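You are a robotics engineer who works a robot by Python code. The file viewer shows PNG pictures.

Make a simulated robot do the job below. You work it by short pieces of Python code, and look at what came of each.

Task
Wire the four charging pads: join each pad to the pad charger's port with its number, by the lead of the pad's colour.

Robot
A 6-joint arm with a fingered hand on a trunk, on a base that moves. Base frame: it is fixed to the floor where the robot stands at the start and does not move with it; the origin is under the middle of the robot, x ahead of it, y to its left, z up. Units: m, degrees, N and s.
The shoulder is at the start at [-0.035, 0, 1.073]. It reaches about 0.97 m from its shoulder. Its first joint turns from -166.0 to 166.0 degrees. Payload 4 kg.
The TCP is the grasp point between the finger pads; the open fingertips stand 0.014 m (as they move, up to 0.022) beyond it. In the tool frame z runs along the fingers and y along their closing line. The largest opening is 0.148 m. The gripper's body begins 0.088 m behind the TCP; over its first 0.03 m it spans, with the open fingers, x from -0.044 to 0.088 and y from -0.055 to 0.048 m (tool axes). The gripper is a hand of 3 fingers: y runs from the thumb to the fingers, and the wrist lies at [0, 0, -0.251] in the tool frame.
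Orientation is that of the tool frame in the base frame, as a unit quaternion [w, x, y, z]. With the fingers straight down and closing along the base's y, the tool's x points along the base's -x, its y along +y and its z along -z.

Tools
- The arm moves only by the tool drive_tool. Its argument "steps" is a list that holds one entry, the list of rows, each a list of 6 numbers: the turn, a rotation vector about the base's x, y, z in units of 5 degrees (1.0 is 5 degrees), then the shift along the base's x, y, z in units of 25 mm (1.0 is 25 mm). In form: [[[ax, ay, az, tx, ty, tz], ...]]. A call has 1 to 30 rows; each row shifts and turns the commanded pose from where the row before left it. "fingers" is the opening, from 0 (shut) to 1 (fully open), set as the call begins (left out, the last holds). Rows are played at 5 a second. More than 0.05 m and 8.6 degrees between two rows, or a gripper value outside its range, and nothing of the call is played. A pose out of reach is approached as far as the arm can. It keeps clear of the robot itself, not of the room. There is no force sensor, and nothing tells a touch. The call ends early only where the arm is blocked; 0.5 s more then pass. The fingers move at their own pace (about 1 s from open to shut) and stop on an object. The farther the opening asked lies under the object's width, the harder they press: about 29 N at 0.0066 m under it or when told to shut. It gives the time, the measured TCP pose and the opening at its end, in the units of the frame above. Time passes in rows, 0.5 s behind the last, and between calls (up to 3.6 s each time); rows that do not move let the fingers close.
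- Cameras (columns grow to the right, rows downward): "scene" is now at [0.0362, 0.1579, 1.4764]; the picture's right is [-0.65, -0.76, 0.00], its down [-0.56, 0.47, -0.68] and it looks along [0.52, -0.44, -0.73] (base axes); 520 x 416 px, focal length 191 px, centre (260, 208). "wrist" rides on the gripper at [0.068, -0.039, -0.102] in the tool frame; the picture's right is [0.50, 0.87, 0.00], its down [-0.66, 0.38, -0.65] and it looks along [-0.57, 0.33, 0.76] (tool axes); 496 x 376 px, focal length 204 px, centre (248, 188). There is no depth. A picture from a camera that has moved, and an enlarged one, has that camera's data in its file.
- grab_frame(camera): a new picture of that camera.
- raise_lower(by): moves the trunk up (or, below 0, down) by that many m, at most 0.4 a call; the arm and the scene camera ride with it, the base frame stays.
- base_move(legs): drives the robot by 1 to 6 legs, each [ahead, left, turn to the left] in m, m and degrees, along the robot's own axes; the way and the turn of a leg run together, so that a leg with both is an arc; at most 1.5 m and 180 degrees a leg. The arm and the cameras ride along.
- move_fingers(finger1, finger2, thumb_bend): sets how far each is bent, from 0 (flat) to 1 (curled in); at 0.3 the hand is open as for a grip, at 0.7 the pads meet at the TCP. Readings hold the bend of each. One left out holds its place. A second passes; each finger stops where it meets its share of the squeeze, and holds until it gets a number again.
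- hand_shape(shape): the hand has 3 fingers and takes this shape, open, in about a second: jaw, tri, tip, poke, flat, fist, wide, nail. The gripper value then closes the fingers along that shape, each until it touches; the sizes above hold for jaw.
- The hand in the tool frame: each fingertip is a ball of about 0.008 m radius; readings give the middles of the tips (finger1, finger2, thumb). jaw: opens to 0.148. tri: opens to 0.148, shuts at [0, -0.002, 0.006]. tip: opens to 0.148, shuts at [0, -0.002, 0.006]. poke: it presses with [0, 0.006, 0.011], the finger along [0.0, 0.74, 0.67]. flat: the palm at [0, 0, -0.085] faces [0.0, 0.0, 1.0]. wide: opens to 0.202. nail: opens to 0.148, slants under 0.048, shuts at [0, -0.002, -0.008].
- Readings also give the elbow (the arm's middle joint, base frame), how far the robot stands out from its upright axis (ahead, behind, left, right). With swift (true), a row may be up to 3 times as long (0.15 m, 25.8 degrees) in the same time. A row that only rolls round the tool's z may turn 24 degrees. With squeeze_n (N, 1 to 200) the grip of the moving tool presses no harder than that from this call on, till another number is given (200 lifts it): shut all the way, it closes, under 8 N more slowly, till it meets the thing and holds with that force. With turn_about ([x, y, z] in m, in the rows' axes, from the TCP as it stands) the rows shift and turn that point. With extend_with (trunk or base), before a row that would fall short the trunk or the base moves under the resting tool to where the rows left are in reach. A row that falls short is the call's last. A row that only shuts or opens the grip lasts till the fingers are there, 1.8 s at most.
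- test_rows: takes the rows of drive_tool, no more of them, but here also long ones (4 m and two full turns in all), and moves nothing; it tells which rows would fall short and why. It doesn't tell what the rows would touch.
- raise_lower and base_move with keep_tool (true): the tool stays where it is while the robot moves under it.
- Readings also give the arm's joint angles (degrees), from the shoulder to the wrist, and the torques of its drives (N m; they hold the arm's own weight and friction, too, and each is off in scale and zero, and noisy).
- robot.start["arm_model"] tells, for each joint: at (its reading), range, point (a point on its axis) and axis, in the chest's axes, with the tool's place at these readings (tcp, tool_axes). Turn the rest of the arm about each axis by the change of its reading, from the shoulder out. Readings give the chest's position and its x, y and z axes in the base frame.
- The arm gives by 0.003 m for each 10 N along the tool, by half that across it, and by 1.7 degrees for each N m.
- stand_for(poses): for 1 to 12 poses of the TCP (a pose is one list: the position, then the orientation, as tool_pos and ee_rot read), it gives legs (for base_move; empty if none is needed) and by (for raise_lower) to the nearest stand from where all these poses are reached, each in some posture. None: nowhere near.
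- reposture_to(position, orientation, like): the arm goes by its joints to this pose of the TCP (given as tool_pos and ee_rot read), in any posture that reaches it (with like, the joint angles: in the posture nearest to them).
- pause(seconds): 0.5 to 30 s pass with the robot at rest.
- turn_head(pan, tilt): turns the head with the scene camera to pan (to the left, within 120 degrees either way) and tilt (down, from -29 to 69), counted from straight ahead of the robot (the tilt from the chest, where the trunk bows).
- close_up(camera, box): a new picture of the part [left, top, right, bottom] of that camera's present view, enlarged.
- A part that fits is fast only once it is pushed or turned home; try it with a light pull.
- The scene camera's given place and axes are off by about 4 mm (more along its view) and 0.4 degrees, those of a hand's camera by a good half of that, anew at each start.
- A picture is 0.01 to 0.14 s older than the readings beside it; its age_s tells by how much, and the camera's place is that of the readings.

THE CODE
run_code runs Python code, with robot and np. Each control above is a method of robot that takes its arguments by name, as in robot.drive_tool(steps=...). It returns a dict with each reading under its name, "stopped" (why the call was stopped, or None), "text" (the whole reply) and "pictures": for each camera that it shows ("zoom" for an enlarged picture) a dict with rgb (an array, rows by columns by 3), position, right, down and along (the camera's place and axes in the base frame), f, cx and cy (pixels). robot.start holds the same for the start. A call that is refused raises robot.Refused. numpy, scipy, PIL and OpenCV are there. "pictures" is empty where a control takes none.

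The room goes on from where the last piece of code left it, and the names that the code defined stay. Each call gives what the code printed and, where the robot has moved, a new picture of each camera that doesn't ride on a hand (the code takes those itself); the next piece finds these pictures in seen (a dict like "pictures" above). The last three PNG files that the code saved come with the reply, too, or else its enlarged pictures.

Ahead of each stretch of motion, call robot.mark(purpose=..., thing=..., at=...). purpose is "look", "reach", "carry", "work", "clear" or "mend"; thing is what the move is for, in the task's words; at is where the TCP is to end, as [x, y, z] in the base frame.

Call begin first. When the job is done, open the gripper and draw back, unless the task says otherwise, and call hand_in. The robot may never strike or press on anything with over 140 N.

Request:
begin()

```text
The code runs in /workdir/runs/start0.
t: 0.0
tool_pos: [0.3443, 0.0347, 1.1298]
ee_rot: [0.0, -0.001, 1.0, 0.0]
width: 0.1477
shape: jaw
bend: [0.3, 0.3, 0.3]
fingertips: [[0.0718, 0.0405, 0.006], [-0.0706, 0.0413, 0.0061], [-0.0003, -0.0817, 0.0053]]
joint angles: [-6.3, -9.5, 0.0, 107.1, -1.1, 72.8, -83.4]
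joint torques: [0.66, -8.63, 0.15, -7.45, 0.0, -0.04, 0.0]
elbow: [0.0039, -0.004, 1.4486]
trunk travel left (down, up): [-0.225, 0.092]
robot x, y, heading: [0.0044, 0.001, -0.0]
stands out: [0.426, 0.302, 0.359, 0.26]
chest position: [-0.0644, 0.0013, 1.0783]
chest axes: [[0.9857, 0.0, -0.1686], [0.0, 1.0, 0.0], [0.1686, 0.0, 0.9857]]
head pan, tilt: [-40.4, 47.0]
at 0 s; pictures: scene
```

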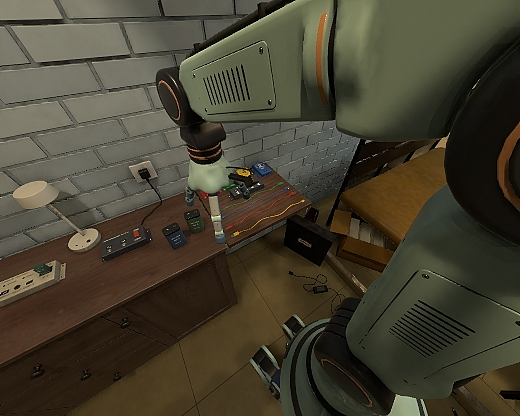

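```python
print({k:v for k,v in robot.start.items() if k not in('pictures','text')})
from PIL import Image
import cv2
def save(p,name,scale=1):
    im=Image.fromarray(p['rgb'])
    if scale!=1: im=im.resize((int(im.width*scale),int(im.height*scale)),Image.LANCZOS)
    im.save(name)
r=robot.close_up(camera='scene',box=[150,140,320,276]); z=r['pictures']['zoom']; print({k:v for k,v in z.items() if k!='rgb'}, z['rgb'].shape); save(z,'a.png',2)
r=robot.grab_frame(camera='wrist'); print(r['text']); w=r['pictures']['wrist']; save(w,'b.png',2); print({k:v for k,v in w.items() if k!='rgb'})
```

```text
{'stopped': None, 't': 0.0, 'tool_pos': [0.3443, 0.0347, 1.1298], 'ee_rot': [0.0, -0.001, 1.0, 0.0], 'width': 0.1477, 'shape': 'jaw', 'bend': [0.3, 0.3, 0.3], 'fingertips': [[0.0718, 0.0405, 0.006], [-0.0706, 0.0413, 0.0061], [-0.0003, -0.0817, 0.0053]], 'joint angles': [-6.3, -9.5, 0.0, 107.1, -1.1, 72.8, -83.4], 'joint torques': [0.66, -8.63, 0.15, -7.45, 0.0, -0.04, 0.0], 'elbow': [0.0039, -0.004, 1.4486], 'trunk travel left (down, up)': [-0.225, 0.092], 'robot x, y, heading': [0.0044, 0.001, -0.0], 'stands out': [0.426, 0.302, 0.359, 0.26], 'chest position': [-0.0644, 0.0013, 1.0783], 'chest axes': [[0.9857, 0.0, -0.1686], [0.0, 1.0, 0.0], [0.1686, 0.0, 0.9857]], 'head pan, tilt': [-40.4, 47.0], 'arm_model': {'at': [-6.34, -9.53, 0.0, 107.07, -1.12, 72.81, -83.42], 'range': [[-164.0, 164.0], [-84.0, 118.0], [0.0, 0.0], [2.0, 147.0], [-164.0, 164.0], [-115.0, 115.0], [-172.0, 172.0]], 'point': [[0.03, 0.0, -0.1675], [0.03, 0.0, 0.0], [0.0115, -0.0021, 0.1108], [0.0057, -0.0027, 0.3755], [0.1196, 0.01, 0.3987], [0.3511, 0.0357, 0.3679], [0.3629, 0.0357, 0.2989]], 'axis': [[0.0, 0.0, -1.0], [-0.1105, 0.9939, 0.0], [0.0, 0.0, 0.0], [-0.1105, 0.9939, 0.0], [0.9853, 0.1095, -0.1312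], [-0.113, 0.9934, -0.0193], [0.1687, 0.0, -0.9857]], 'slides': [False, False, False, False, False, False, False], 'tcp': [0.3934, 0.0357, 0.1208], 'tool_axes': [[-0.9857, -0.0001, -0.1687], [-0.0001, 1.0, 0.0], [0.1687, 0.0, -0.9857]]}}
{'position': array([0.0362, 0.1579, 1.4764]), 'right': array([-0.6477, -0.7619,  0.    ]), 'down': array([-0.5575,  0.4739, -0.6816]), 'along': array([ 0.5193, -0.4415, -0.7317]), 'f': 583.9, 'cx': 336.5, 'cy': 208.0, 'age_s': 0.026} (416, 520, 3)
taken
{'position': array([ 0.2753, -0.0037,  1.233 ]), 'right': array([-5.003e-01,  8.659e-01,  4.000e-04]), 'down': array([0.6557, 0.3784, 0.6534]), 'along': array([ 0.5656,  0.3272, -0.757 ]), 'f': 204.3, 'cx': 248.0, 'cy': 188.0, 'age_s': 0.031}
at 0 s; pictures: a.png, b.png
```

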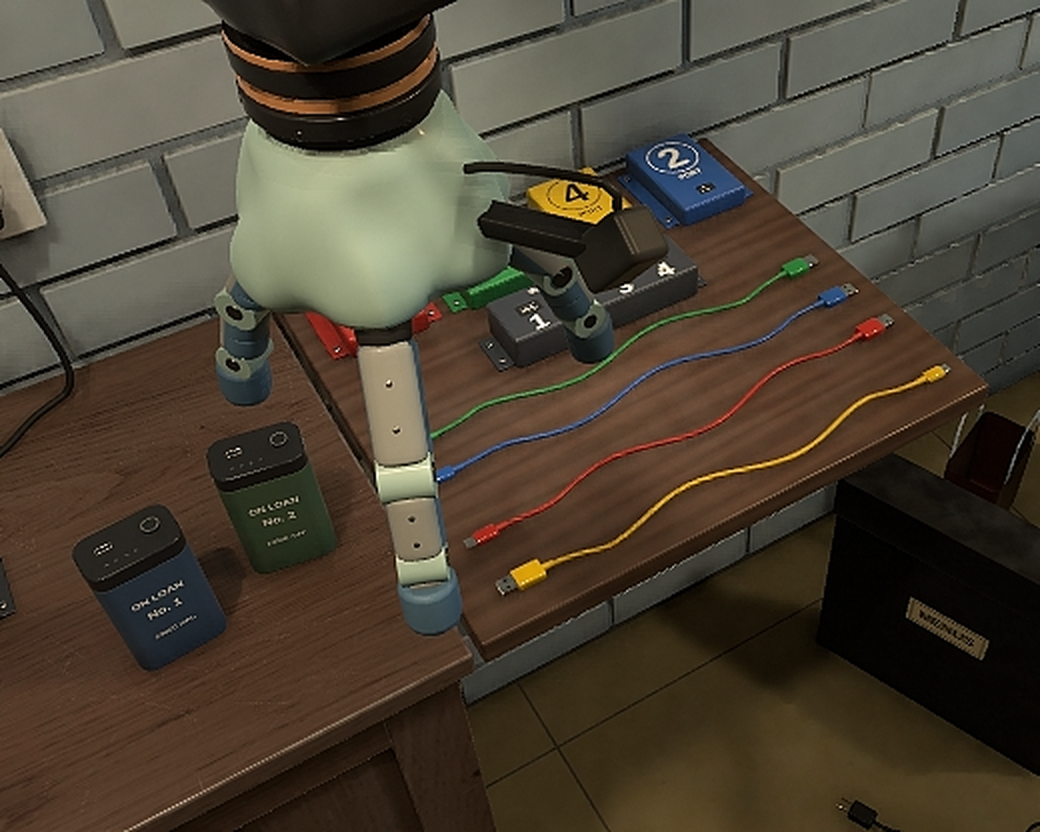

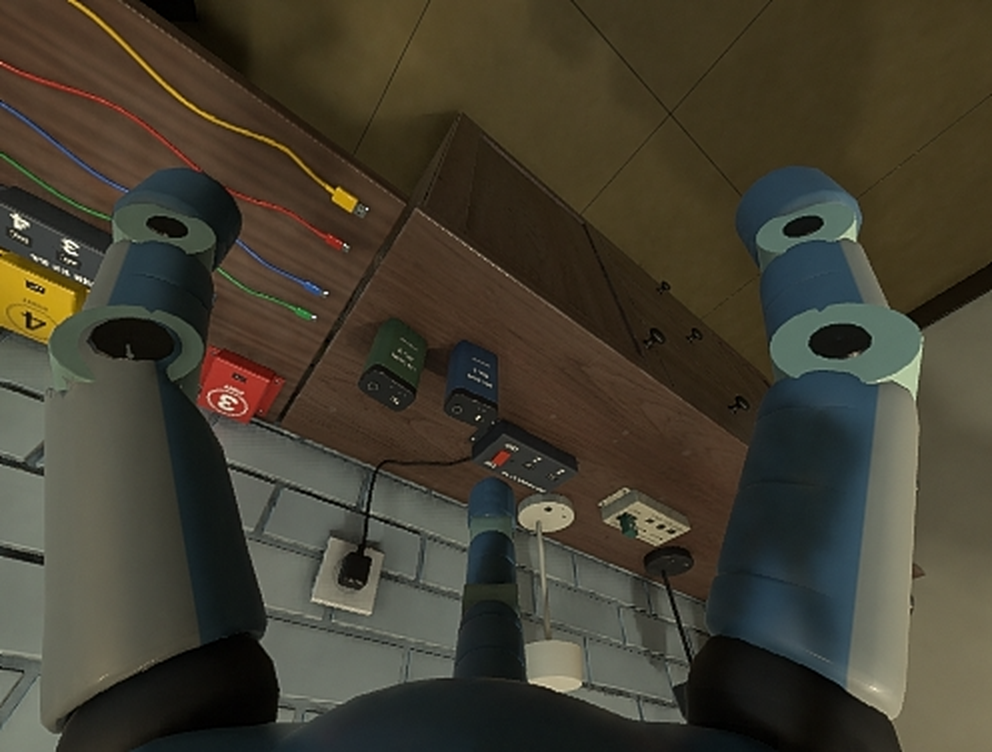

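```python
def zoom(cam,box,name,scale=2):
    r=robot.close_up(camera=cam,box=list(box)); z=r['pictures']['zoom']; save(z,name,scale); return z
z1=zoom('scene',[230,155,300,211],'a.png')
z2=zoom('scene',[205,200,265,248],'b.png')
z3=zoom('wrist',[0,60,190,215],'c.png')
```

```text
at 0 s; pictures: a.png, b.png, c.png
```

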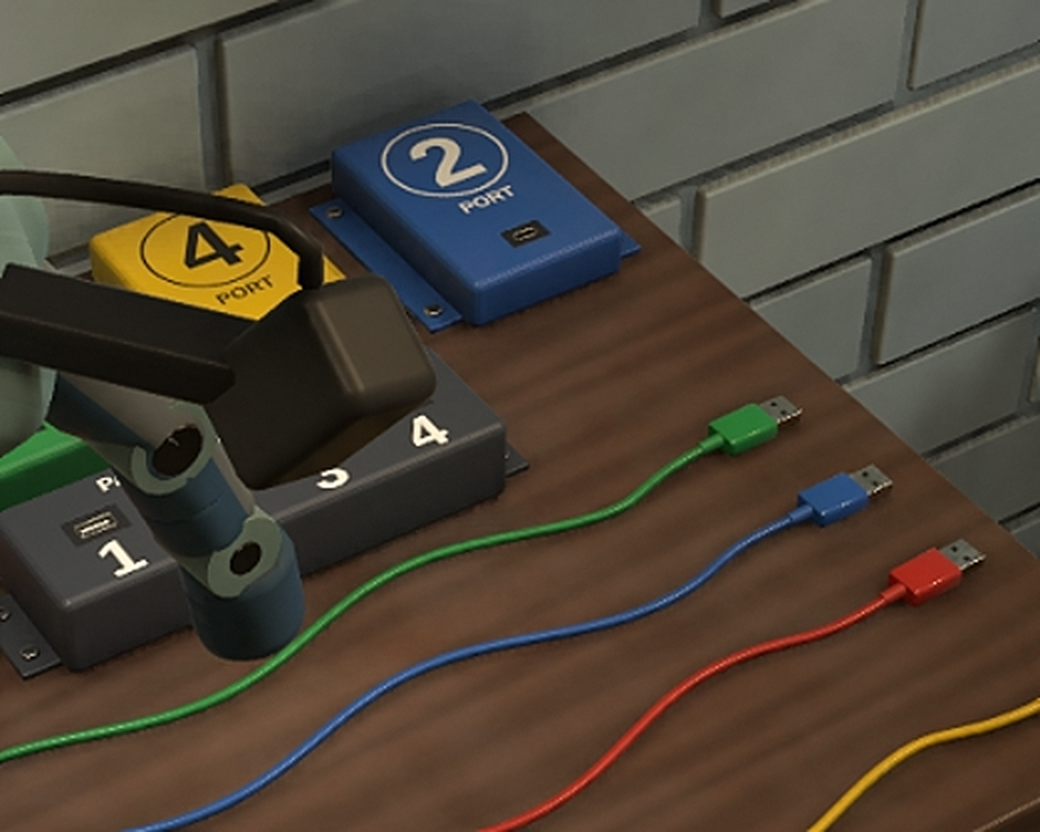

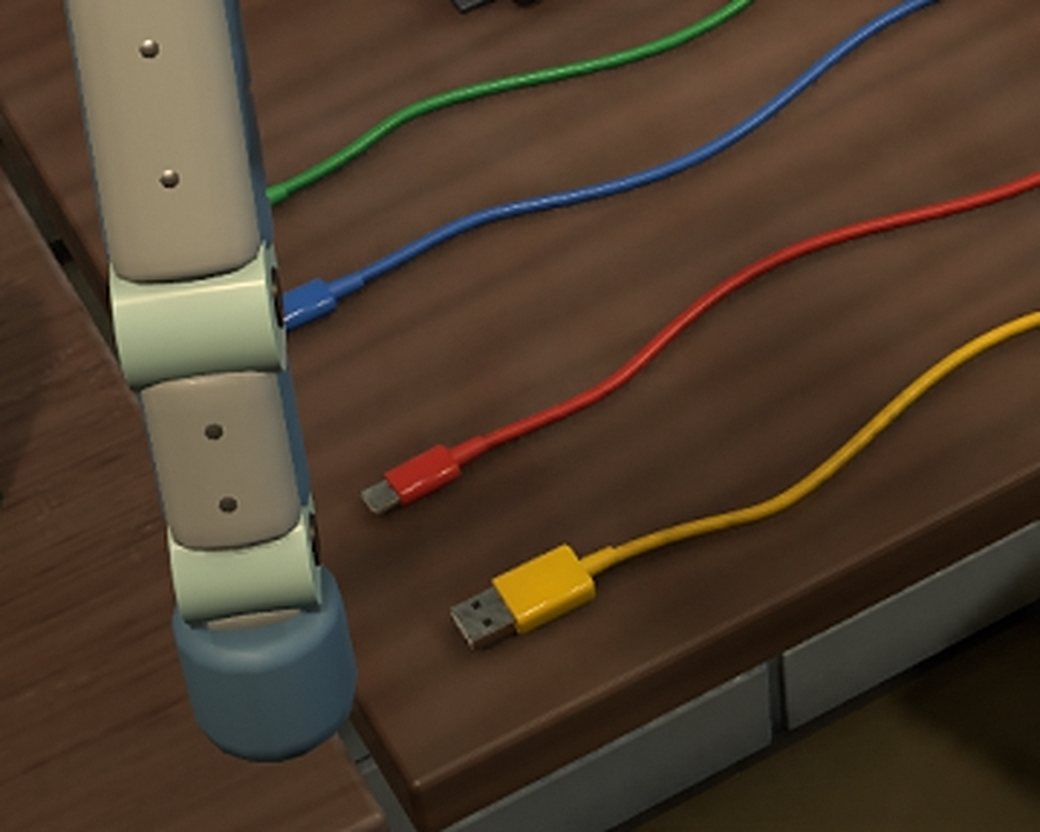

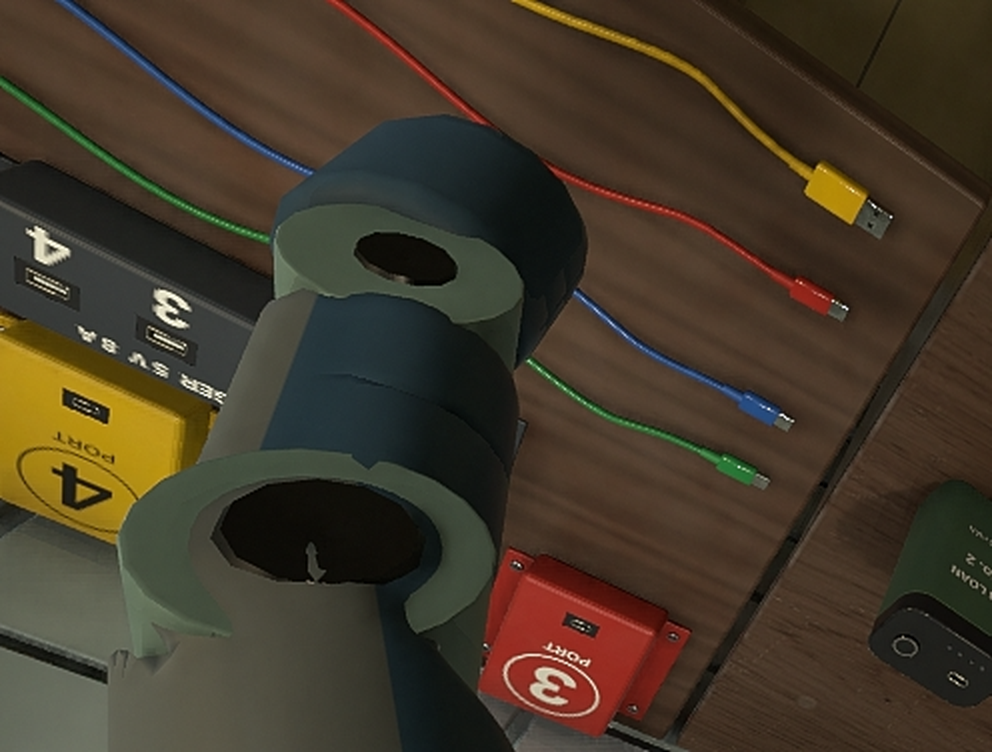

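```python
def ray(p,u,v,s=1):
    u=u/s; v=v/s
    d=np.array(p['along'])+np.array(p['right'])*(u-p['cx'])/p['f']+np.array(p['down'])*(v-p['cy'])/p['f']
    return np.array(p['position']),d/np.linalg.norm(d)
def onz(p,u,v,z,s=1):
    o,d=ray(p,u,v,s); return o+d*(z-o[2])/d[2]
def tri(rays):
    A=np.zeros((3,3));b=np.zeros(3)
    for o,d in rays:
        M=np.eye(3)-np.outer(d,d);A+=M;b+=M@o
    x=np.linalg.solve(A,b)
    return x,[float(np.linalg.norm(np.cross(x-o,d))) for o,d in rays]
def proj(p,X):
    q=np.array(X)-p['position']; zz=q@p['along']
    return np.array([p['cx']+p['f']*(q@p['right'])/zz,p['cy']+p['f']*(q@p['down'])/zz])
np.set_printoptions(precision=4,suppress=True)
print(tri([ray(z2,544,582,2),ray(z3,836,191,2)]))
print(tri([ray(z2,422,470,2),ray(z3,812,294,2)]))
print(tri([ray(z2,415,783,2),ray(z3,983,203,2)]))
for n,(u,v) in dict(gA=(742,424),bA=(832,496),rA=(925,573),corner=(524,114)).items(): print(n,onz(z1,u,v,0.8,2))
```

```text
(array([ 0.4615, -0.0691,  0.8129]), [0.002718412915298651, 0.002718412915298606])
(array([ 0.5062, -0.0646,  0.8176]), [0.002706003909118781, 0.0027060039091185654])
(array([ 0.439 , -0.0155,  0.8054]), [0.002473380367385149, 0.002473380367385301])
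gA [ 0.5853 -0.4528  0.8   ]
bA [ 0.5355 -0.4493  0.8   ]
rA [ 0.4857 -0.4448  0.8   ]
corner [ 0.7885 -0.5246  0.8   ]
at 0 s; pictures: none, as the robot has not moved
```

```python
s0=robot.grab_frame(camera='scene')['pictures']['scene']
zf=zoom('scene',[230,190,420,342],'a.png')
zg=zoom('scene',[200,270,382,416],'b.png')
for n,(u,v) in dict(box1=(284,246),box2=(320,266),plug=(291,272),adapter=(320,289),cord=(335,305),wheel1=(292,320),wheel2=(262,352),cab=(238,303),bench=(325,255),bench2=(365,292)).items(): print(n,onz(s0,u,v,0.0))
H=0.81
for n,(u,v,z) in dict(p1=(96,525,.845),bluepad=(524,234,.835),gA=(742,424,.818),bA=(832,496,.818),rA=(925,573,.818)).items(): print(n,onz(z1,u,v,z,2))
for n,(u,v,z) in dict(p4=(48,285,.845),p3=(166,341,.845),ypad=(85,406,.835),rpad=(580,625,.835),gC=(737,470,.814),bC=(760,408,.814),rC=(812,294,.814),yA=(836,191,.816)).items(): print(n,onz(z3,u,v,z,2))
z4=zoom('scene',[275,185,320,221],'c.png')
```

```text
box1 [ 0.5926 -0.5961  0.    ]
box2 [ 0.2664 -0.6866 -0.    ]
plug [ 0.3856 -0.4669  0.    ]
adapter [ 0.1507 -0.5361  0.    ]
cord [ 0.0109 -0.5269  0.    ]
wheel1 [ 0.1453 -0.222   0.    ]
wheel2 [0.1452 0.0489 0.    ]
cab [ 0.4726 -0.0046  0.    ]
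bench [ 0.3013 -0.801   0.    ]
bench2 [-0.0815 -0.7753 -0.    ]
p1 [ 0.6507 -0.2117  0.845 ]
bluepad [ 0.69   -0.4367  0.835 ]
gA [ 0.5707 -0.4366  0.818 ]
bA [ 0.5222 -0.4331  0.818 ]
rA [ 0.4737 -0.4288  0.818 ]
p4 [ 0.6425 -0.3248  0.845 ]
p3 [ 0.6476 -0.2862  0.845 ]
ypad [ 0.7125 -0.3276  0.835 ]
rpad [ 0.7409 -0.1175  0.835 ]
gC [ 0.6181 -0.0711  0.814 ]
bC [ 0.578  -0.0697  0.814 ]
rC [ 0.5108 -0.0637  0.814 ]
yA [ 0.4622 -0.0669  0.816 ]
at 0 s; pictures: a.png, b.png, c.png
```

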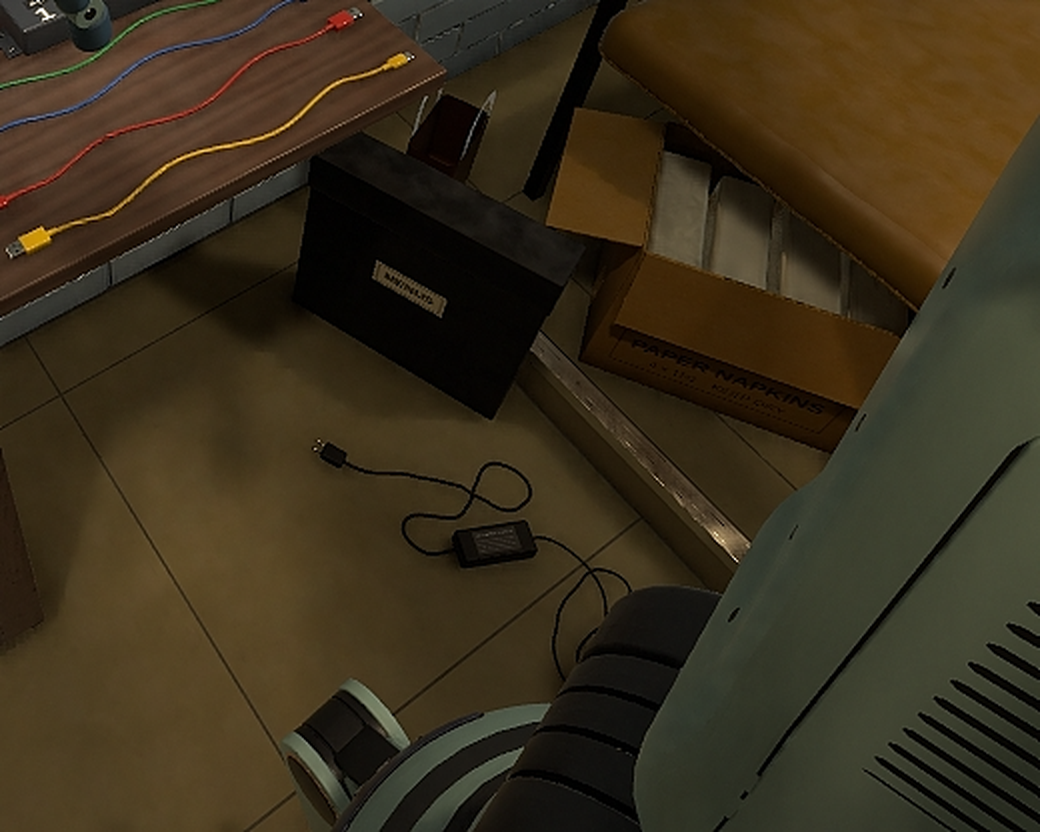

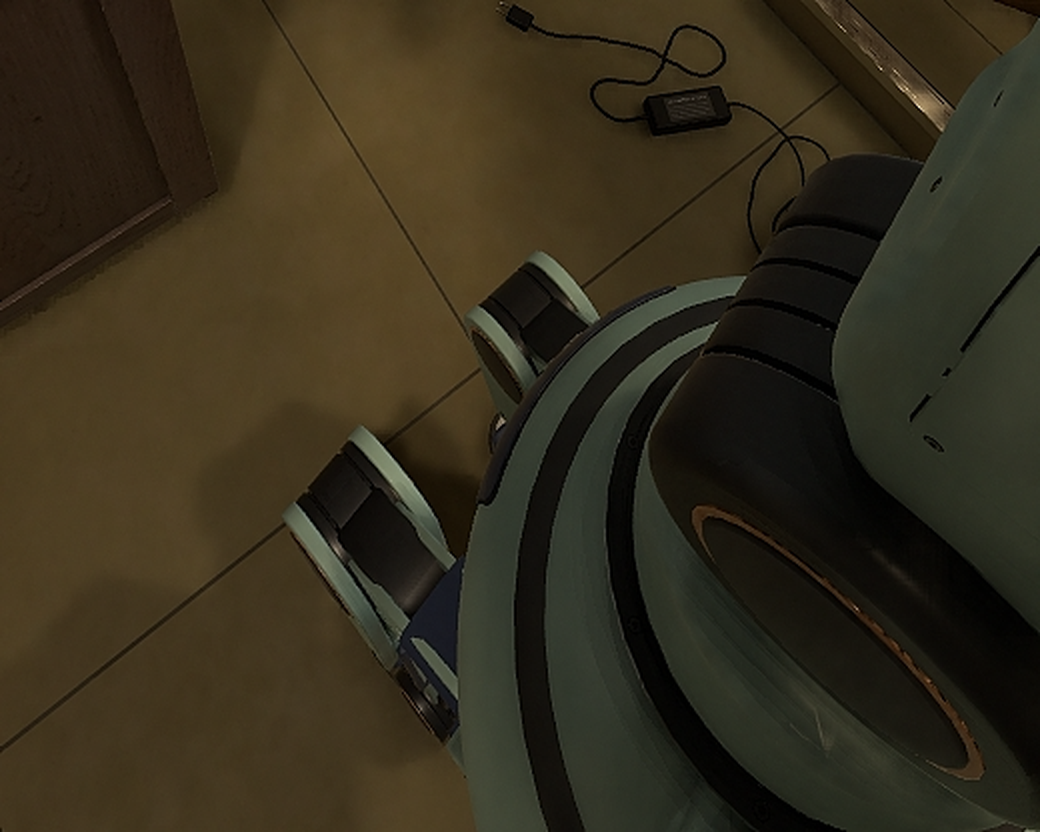

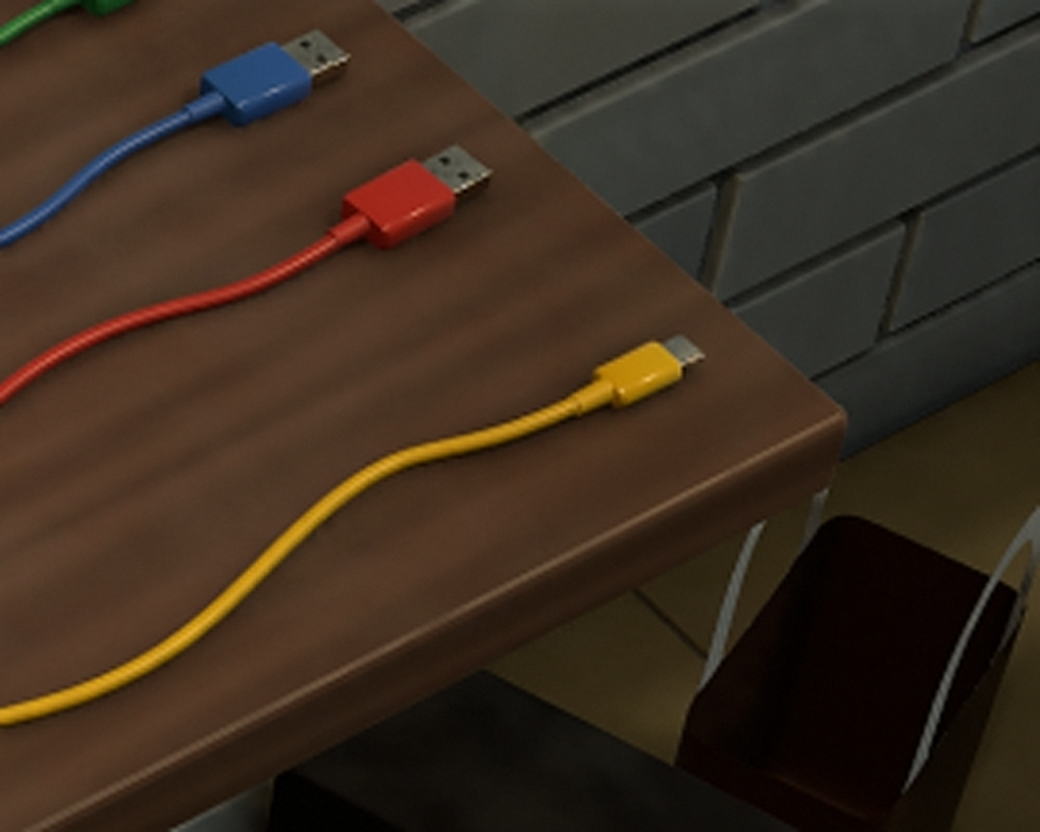

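```python
from scipy.spatial.transform import Rotation as Rot
from scipy.optimize import least_squares
AM=robot.start['arm_model']
def q2R(q): return Rot.from_quat([q[1],q[2],q[3],q[0]]).as_matrix()
def R2q(R):
    q=Rot.from_matrix(R).as_quat(); return [q[3],q[0],q[1],q[2]]
def fk(j,cp,cA,full=False):
    R=np.eye(3);t=np.zeros(3);pts=[]
    for i in range(7):
        ax=np.array(AM['axis'][i]);p=np.array(AM['point'][i])
        pts.append(cp+cA@(R@p+t))
        if np.linalg.norm(ax)<.5: continue
        Ri=Rot.from_rotvec(ax/np.linalg.norm(ax)*np.radians(j[i]-AM['at'][i])).as_matrix()
        t=t+R@(p-Ri@p);R=R@Ri
    P=cp+cA@(R@np.array(AM['tcp'])+t); RR=cA@R@np.array(AM['tool_axes']).T
    return (P,RR,pts) if full else (P,RR)
cp0=np.array(robot.start['chest position']);cA0=np.array(robot.start['chest axes']).T
print(fk(robot.start['joint angles'],cp0,cA0,True))
idx=[0,1,3,4,5,6]
def ik(P,R,j0,cp,cA):
    def f(x):
        j=np.zeros(7);j[idx]=x;p,r=fk(j,cp,cA)
        return np.r_[(p-P)*10,Rot.from_matrix(r@R.T).as_rotvec()]
    lo=np.array(AM['range'])[idx,0];hi=np.array(AM['range'])[idx,1]
    s=least_squares(f,np.clip(np.array(j0)[idx],lo+.1,hi-.1),bounds=(lo,hi)); j=np.zeros(7);j[idx]=s.x
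    return j,np.linalg.norm(s.fun)
def unit(v): v=np.array(v,float); return v/np.linalg.norm(v)
def toolR(a,n,th):
    a=unit(a);n=unit(np.array(n)-a*(a@np.array(n)));t=np.radians(th)
    z=np.sin(t)*a-np.cos(t)*n;y=-np.cos(t)*a-np.sin(t)*n
    return np.c_[np.cross(y,z),y,z]
yaw=np.radians(-6);ex=np.array([np.cos(yaw),np.sin(yaw),0]);ey=np.array([-np.sin(yaw),np.cos(yaw),0]);ez=np.array([0,0,1.])
poses={'gC':([.618,-.071,.82],toolR(ey,ez,55)),'gA':([.57,-.437,.82],toolR(-ey,ez,55)),'yA':([.462,-.067,.82],toolR(ey,ez,55)),'yC':([.42,-.43,.82],toolR(-ey,ez,55)),
'bpad':([.69,-.437,.86],toolR(-ez,-ex,55)),'rpad':([.74,-.117,.86],toolR(-ez,-ex,55)),'p1':([.65,-.21,.87],toolR(-ez,-ex,55)),'p4':([.64,-.325,.87],toolR(-ez,-ex,55)),'p4rev':([.64,-.325,.87],toolR(-ez,ex,80))}
for dx in (0,.08,.14):
    print(dx)
    for k,(P,R) in poses.items():
        j,e=ik(np.array(P),R,[10,20,0,90,0,60,0],cp0+[dx,0,0],cA0); print(' ',k,j.round(0),round(e,3))
za=zoom('wrist',[150,85,200,123],'a.png')
zb=zoom('wrist',[0,105,60,150],'b.png')
```

```text
(array([0.3437, 0.0368, 1.1307]), array([[-1.    ,  0.001 , -0.0008],
       [ 0.001 ,  1.    ,  0.0001],
       [ 0.0008,  0.0001, -1.    ]]), [array([-0.0631,  0.0013,  0.9081]), array([-0.0348,  0.0013,  1.0732]), array([-0.0343, -0.0008,  1.1856]), array([ 0.0047, -0.0014,  1.4474]), array([0.1209, 0.0113, 1.451 ]), array([0.3439, 0.0368, 1.3814]), array([0.3438, 0.0368, 1.3114])])
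0
  gC [23. 70.  0. 43. 55. 86. 54.] 0.0
  gA [ 20.  65.   0.  53. -64.  58. -65.] 0.0
  yA [29. 49.  0. 91. 56. 74. 28.] 0.0
  yC [ 25.  47.   0.  96. -85.  47. -35.] 0.0
  bpad [ 36.  71.   0.  25.  29.  48. -43.] 0.0
  rpad [  9.  49.   0.  68.  10.  19. -11.] 0.0
  p1 [ 20.  39.   0.  87.  46.  15. -55.] 0.0
  p4 [ 31.  45.   0.  75.  47.  25. -62.] 0.0
  p4rev [ 25.  72.   0.  12.   1.  83. 161.] 0.254
0.08
  gC [26. 57.  0. 72. 56. 79. 39.] 0.0
  gA [ 23.  54.   0.  79. -75.  51. -49.] 0.0
  yA [ 34.  44.   0. 106.  56.  71.  17.] 0.0
  yC [ 29.  42.   0. 111. -99.  46. -21.] 0.0
  bpad [ 40.  54.   0.  62.  46.  35. -66.] 0.0
  rpad [ 11.  38.   0.  90.  31.   8. -33.] 0.0
  p1 [ 23.  31.   0. 104.  85.  13. -96.] 0.0
  p4 [ 35.  37.   0.  94.  68.  22. -88.] 0.0
  p4rev [ 28.  66.   0.  24.   1.  90. 158.] 0.0
0.14
  gC [29. 51.  0. 87. 56. 75. 30.] 0.0
  gA [ 25.  48.   0.  93. -84.  47. -38.] 0.0
  yA [ 38.  42.   0. 116.  54.  68.  10.] 0.0
  yC [  33.   40.    0.  121. -110.   46.  -10.] 0.0
  bpad [ 44.  47.   0.  77.  57.  32. -81.] 0.0
  rpad [  12.   32.    0.  104.   96.    5. -100.] 0.0
  p1 [  26.   26.    0.  116.  107.   16. -122.] 0.0
  p4 [  39.   32.    0.  105.   82.   23. -105.] 0.0
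  p4rev [ 30.  50.   0.  58.   1.  73. 155.] 0.0
at 0 s; pictures: a.png, b.png
```

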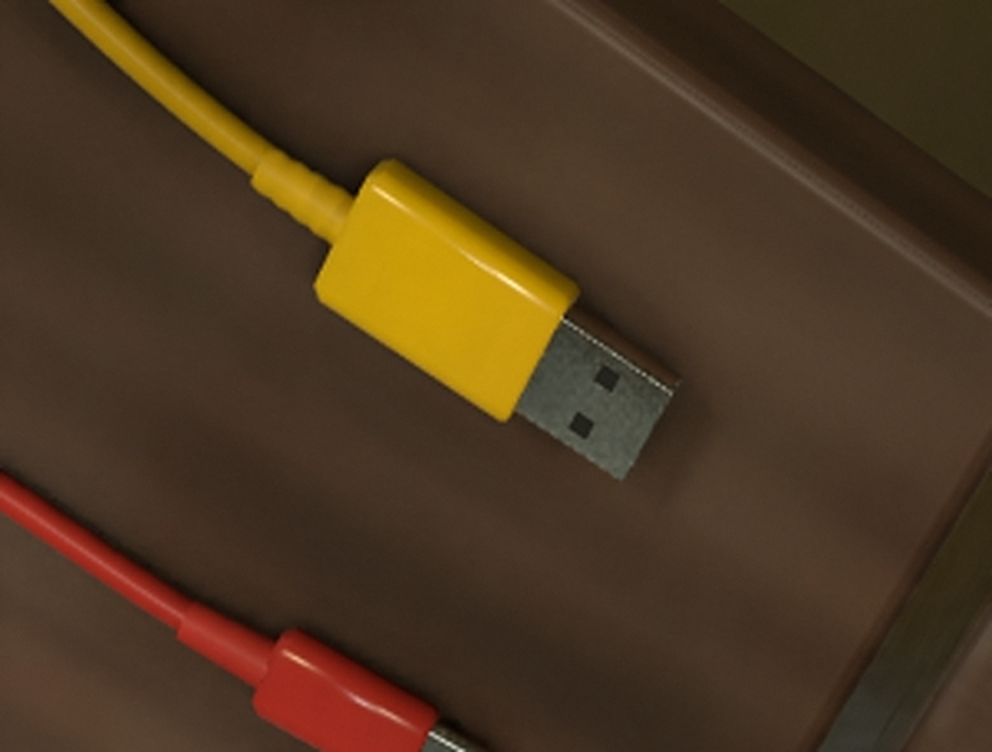

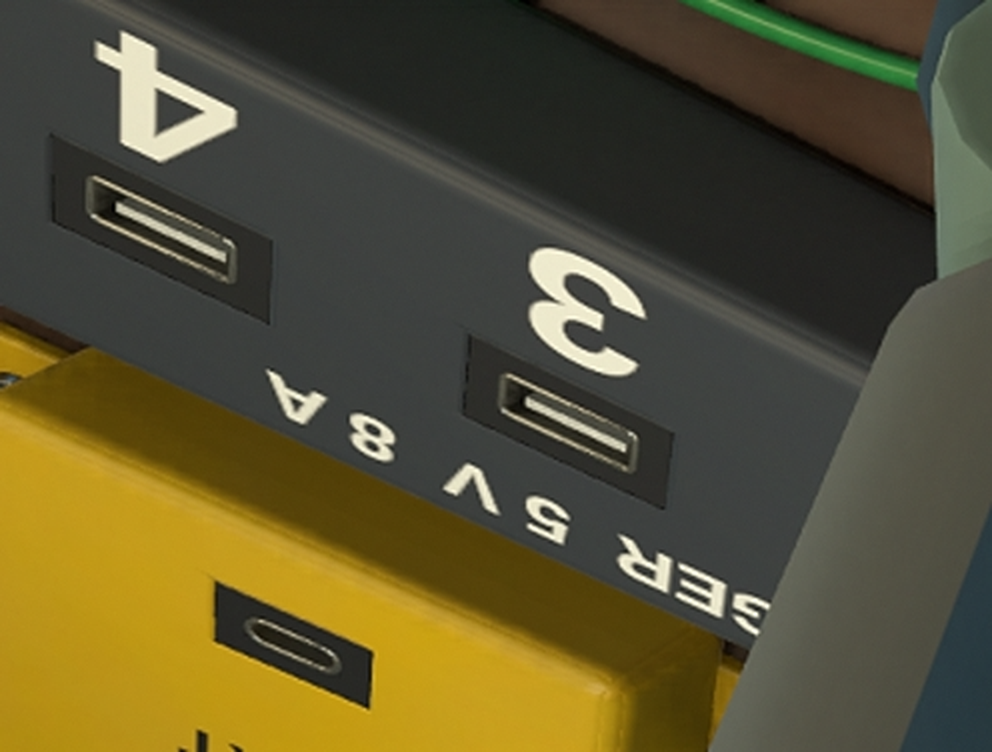

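```python
robot.mark(purpose='reach',thing='green lead, small plug',at=[0.618,-0.075,0.82])
r=robot.move_fingers(finger1=0.61,finger2=0.61,thumb_bend=0.8)
print(r['text'])
za=zoom('scene',[170,160,270,240],'a.png')
w=robot.grab_frame(camera='wrist')['pictures']['wrist'];save(w,'b.png',2)
```

```text
t: 1.3
tool_pos: [0.3442, 0.0347, 1.1298]
ee_rot: [0.0, -0.001, 1.0, 0.0]
width: 0.0129
shape: fingers
bend: [0.58, 0.58, 0.79]
fingertips: [[0.0252, 0.0143, 0.0086], [-0.0246, 0.0132, 0.0079], [0.0004, 0.007, -0.0038]]
joint angles: [-6.3, -9.5, 0.0, 107.1, -1.1, 72.8, -83.4]
joint torques: [0.8, -8.48, 0.02, -7.36, 0.01, -0.11, 0.0]
elbow: [0.0039, -0.004, 1.4486]
trunk travel left (down, up): [-0.225, 0.092]
robot x, y, heading: [0.0044, 0.001, -0.0]
stands out: [0.405, 0.302, 0.359, 0.26]
chest position: [-0.0644, 0.0013, 1.0783]
chest axes: [[0.9857, 0.0, -0.1686], [0.0, 1.0, 0.0], [0.1686, 0.0, 0.9857]]
head pan, tilt: [-40.4, 47.0]
at 1 s; pictures: scene, a.png, b.png
```

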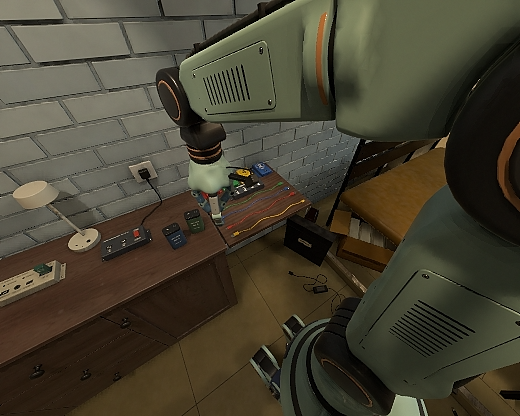

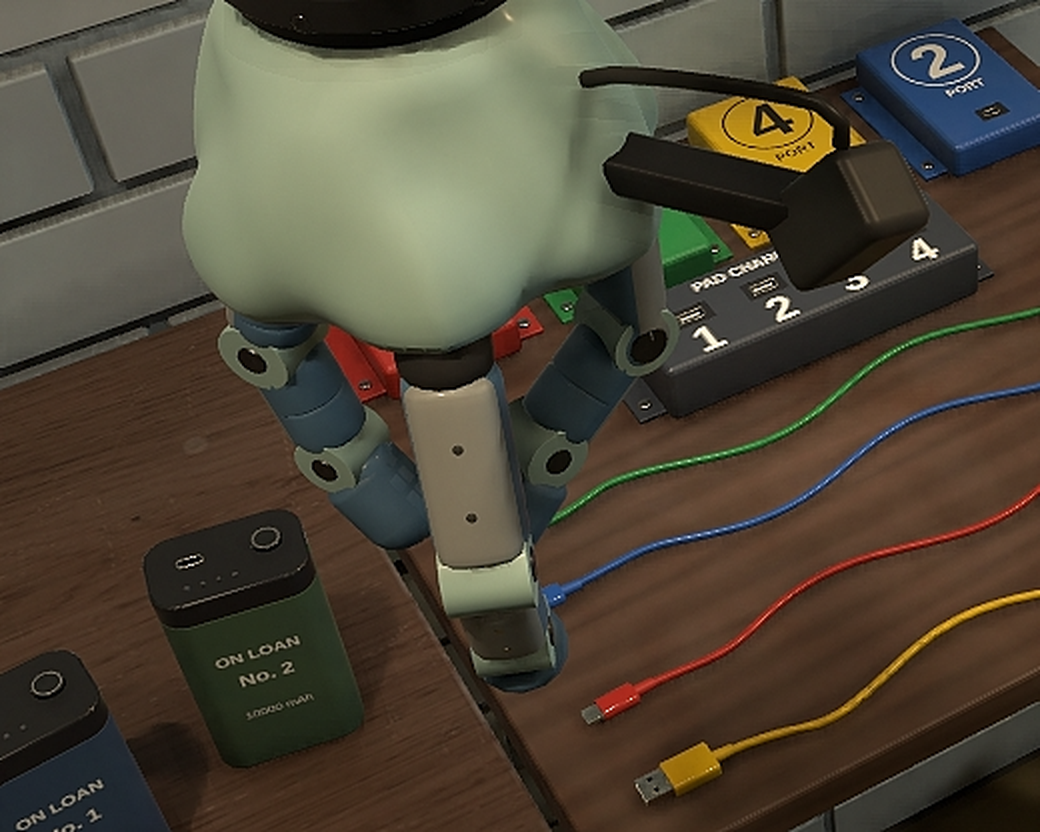

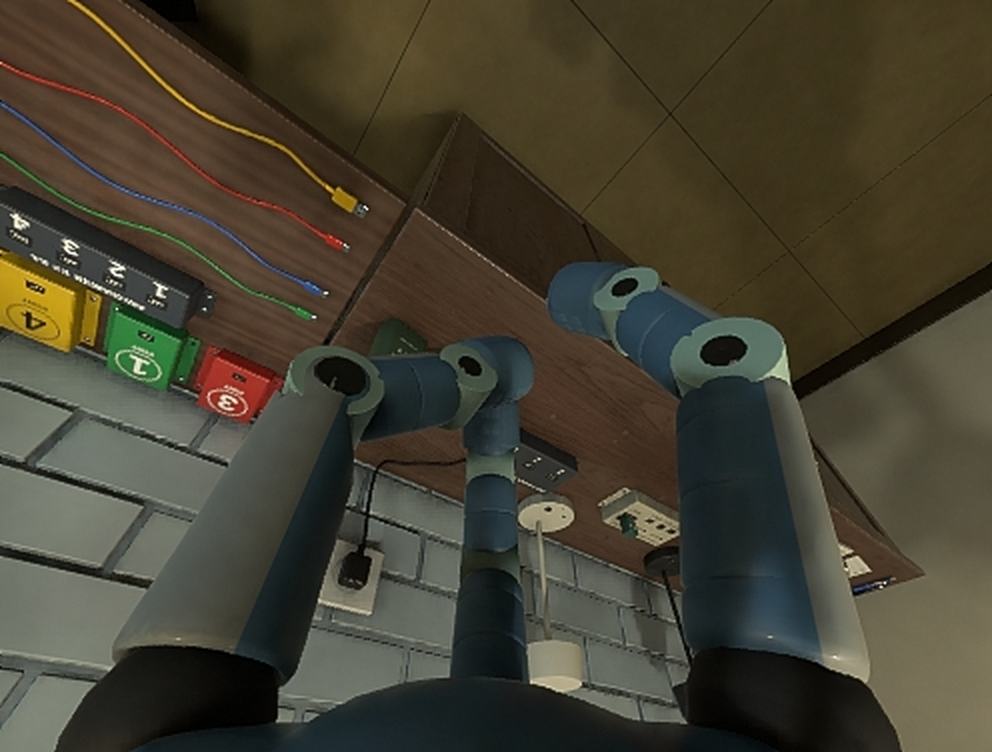

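```python
def pose(r): return np.array(r['tool_pos']),q2R(r['ee_rot'])
P,R=pose(r)
def t_ray(p,u,v,s,P,R):
    o,d=ray(p,u,v,s); return R.T@(o-P),R.T@d
print('thumb',tri([t_ray(w,342,373,2,P,R),t_ray(za,650,347,2,P,R)]),tri([t_ray(w,470,366,2,P,R),t_ray(za,558,461,2,P,R)]))
def onplane(o,d,n,c): n=np.array(n); return o+d*(c-o@n)/(d@n)
e1=np.array([.866,.5,0]);s1=np.array([.5,-.866,0]);e2=np.array([-.866,.5,0]);s2=np.array([.5,.866,0])
for hw in (.008,.01):
    print(hw)
    for uv in [(342,373),(470,366)]: print(' thumb',onplane(*t_ray(w,*uv,2,P,R),[1,0,0],hw))
    for uv in [(724,351),(624,287)]:
        x=onplane(*t_ray(w,*uv,2,P,R),s1,hw);print(' f1',x@e1,x[2])
    for uv in [(252,360),(324,470)]:
        x=onplane(*t_ray(za,*uv,2,P,R),s2,hw);print(' f2',x@e2,x[2])
zb=zoom('wrist',[190,110,370,246],'b.png')
im=Image.open('b.png');from PIL import ImageDraw
d=ImageDraw.Draw(im)
for t in r['fingertips']:
    X=P+R@np.array(t);u=proj(zb,X)*2;rad=.008*zb['f']*2/((X-zb['position'])@zb['along'])
    d.ellipse([u[0]-rad,u[1]-rad,u[0]+rad,u[1]+rad],outline='red')
im.save('b.png')
zc=zoom('wrist',[0,105,145,215],'c.png')
```

```text
thumb (array([ 0.0189, -0.0384, -0.0496]), [0.0019149096554737998, 0.0019149096554737985]) (array([ 0.014 , -0.0131, -0.0265]), [0.0022371051627558996, 0.002237105162755903])
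0.008
 thumb [ 0.008  -0.0385 -0.0412]
 thumb [ 0.008  -0.0108 -0.0222]
 f1 0.053833412163076966 -0.044205901492937745
 f1 0.04332064258936093 -0.010759829148019734
 f2 0.04580000384800983 -0.04592598304499118
 f2 0.03570957984775625 -0.014256562134131956
0.01
 thumb [ 0.01   -0.0385 -0.0432]
 thumb [ 0.01   -0.0117 -0.0249]
 f1 0.05338960318892042 -0.046184794608550184
 f1 0.0432294730802003 -0.013860634522359389
 f2 0.04382129750701983 -0.04830190487156233
 f2 0.03381060789440757 -0.016882735276526784
at 1 s; pictures: b.png, c.png
```

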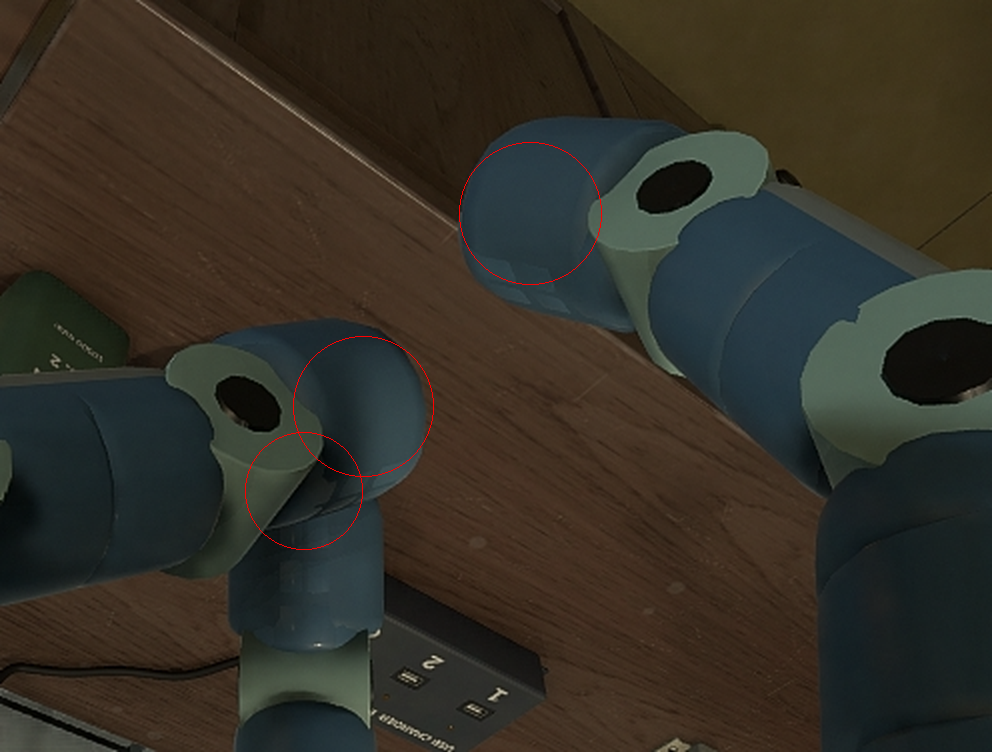

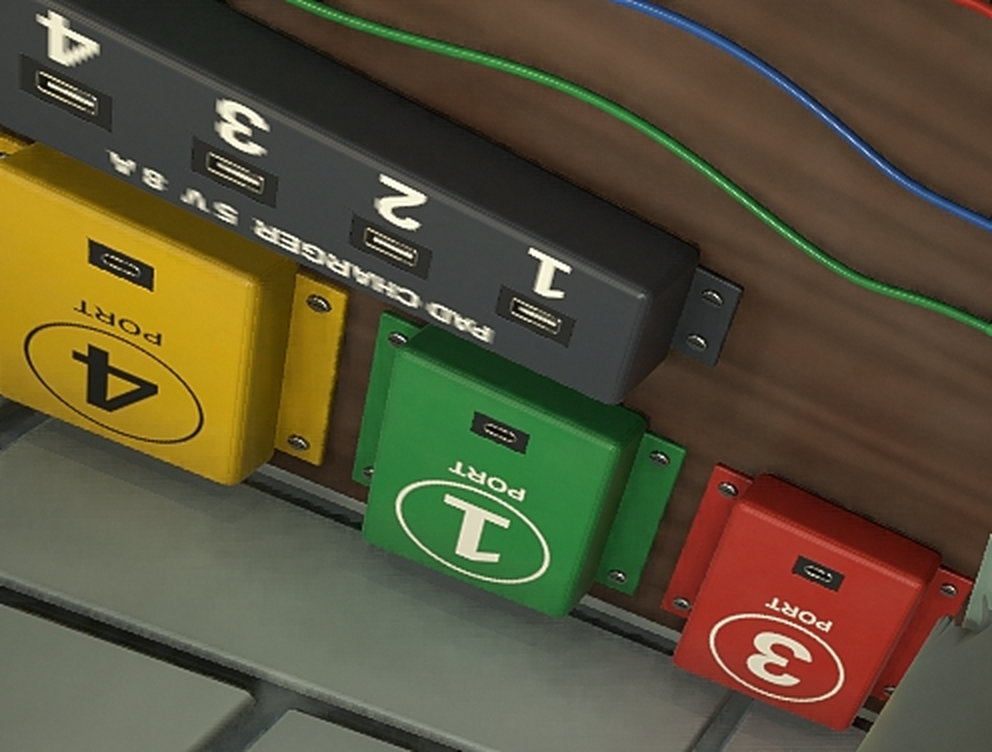

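```python
from scipy.spatial.transform import RotationSpline, Slerp
from scipy.interpolate import CubicSpline, PchipInterpolator
import pickle
ST={'r':r}
LOG=[]
def snap(cam,box=None,tag=''):
    rr=robot.grab_frame(camera=cam) if box is None else robot.close_up(camera=cam,box=[float(b) for b in box])
    p=rr['pictures'][cam if box is None else 'zoom'];p['cam']=cam;p['P'],p['R']=pose(ST['r']);p['tag']=tag;p['tips']=np.array(ST['r']['fingertips']);p['t']=ST['r']['t'];LOG.append(p);return p
def mosaic(cam,box,k=3,tag=''):
    # stitched enlarged picture, k px per native px
    W,Hh=(496,376) if cam=='wrist' else (520,416)
    base=snap(cam);x0,y0,x1,y1=box;out=np.zeros((int((y1-y0)*k),int((x1-x0)*k),3),np.uint8)
    m=dict(base);m.update(f=base['f']*k,cx=(base['cx']-x0)*k,cy=(base['cy']-y0)*k,tag=tag)
    tw,th=W/k,Hh/k
    nx=int(np.ceil((x1-x0)/(tw-4)));ny=int(np.ceil((y1-y0)/(th-4)))
    for i in range(nx):
        for j in range(ny):
            l=min(max(x0-2+i*(tw-4),0),W-tw);t=min(max(y0-2+j*(th-4),0),Hh-th)
            z=robot.close_up(camera=cam,box=[l,t,l+tw,t+th])['pictures']['zoom']
            s=m['f']/z['f'];M=np.array([[s,0,m['cx']-s*z['cx']+.5*s-.5],[0,s,m['cy']-s*z['cy']+.5*s-.5]])
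            wimg=cv2.warpAffine(z['rgb'],M,out.shape[1::-1],flags=cv2.INTER_CUBIC);mk=cv2.warpAffine(np.full(z['rgb'].shape[:2],255,np.uint8),M,out.shape[1::-1])
            mk=cv2.erode(mk,np.ones((3,3),np.uint8))==255;out[mk]=wimg[mk]
    m['rgb']=out;LOG.append(m);return m
CMD={'P':pose(r)[0],'R':pose(r)[1]}
def path(wps,vmax=.03,amax=7.,ease=True,start=None):
    P0,R0=start or (CMD['P'],CMD['R'])
    Ps=[P0]+[np.array(w[0],float) for w in wps];Rs=Rot.from_matrix([R0]+[w[1] for w in wps])
    d=[max(np.linalg.norm(Ps[i+1]-Ps[i])/vmax,np.degrees((Rs[i+1]*Rs[i].inv()).magnitude())/amax,1e-3) for i in range(len(wps))]
    t=np.r_[0,np.cumsum(d)]
    fp=PchipInterpolator(t,np.array(Ps));fr=Slerp(t,Rs)
    n=max(1,int(np.ceil(t[-1]*1.0)))
    while True:
        if ease and n>3:
            v=np.ones(n);v[0]=.5;v[-1]=.4;v[-2]=.8
        else: v=np.ones(n)
        s=np.r_[0,np.cumsum(v)/v.sum()]*t[-1];s[-1]=t[-1]
        pp=fp(s);rr=fr(s);dp=np.diff(pp,axis=0);dr=np.degrees((rr[1:]*rr[:-1].inv()).as_rotvec())
        if np.linalg.norm(dp,axis=1).max()<=min(vmax*1.35,.049) and np.linalg.norm(dr,axis=1).max()<=min(amax*1.15,8.5): break
        n+=1
    return np.c_[dr/5,dp/.025],pp,rr.as_matrix()
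def go(wps,vmax=.03,amax=7.,ease=True,**kw):
    rows,pp,rr=path(wps,vmax,amax,ease)
    for i in range(0,len(rows),30):
        r=robot.drive_tool(steps=[rows[i:i+30].tolist()],**kw);ST['r']=r
        k=min(i+30,len(rows));CMD['P'],CMD['R']=pp[k],rr[k]
        if r['stopped']:
            print('STOPPED',r['stopped']);CMD['P'],CMD['R']=pose(r);break
    P,R=pose(r)
    print('rows',len(rows),'t',r['t'],'pos',P,'err mm',((P-CMD['P'])*1000).round(1),'deg',np.degrees(Rot.from_matrix(R@CMD['R'].T).as_rotvec()).round(2),'j',r['joint angles'],'tq',r['joint torques'],'bend',r['bend'],'tips',r['fingertips'])
    return r
def test(wps,**k):
    rows,pp,rr=path(wps,**k);print(len(rows),robot.test_rows(steps=[rows[:30].tolist()])['text'])
    r=ST['r'];j=r['joint angles'];cp=np.array(r['chest position']);cA=np.array(r['chest axes']).T
    for i in range(len(pp)):
        j,e=ik(pp[i],rr[i],j,cp,cA)
        if i%4==0 or i==len(pp)-1: print(i,pp[i].round(3),j.round(0),round(e,3))
def fingers(**k):
    r=robot.move_fingers(**k);ST['r']=r;print(r['stopped'],'t',r['t'],'pos',r['tool_pos'],'bend',r['bend'],'tips',r['fingertips']);return r
w0=mosaic('wrist',[0,20,200,220],5,'w0');save(w0,'a.png')
s0=mosaic('scene',[195,155,315,245],6,'s0');save(s0,'b.png',1.5)
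```

```text
at 1 s; pictures: a.png, b.png
```

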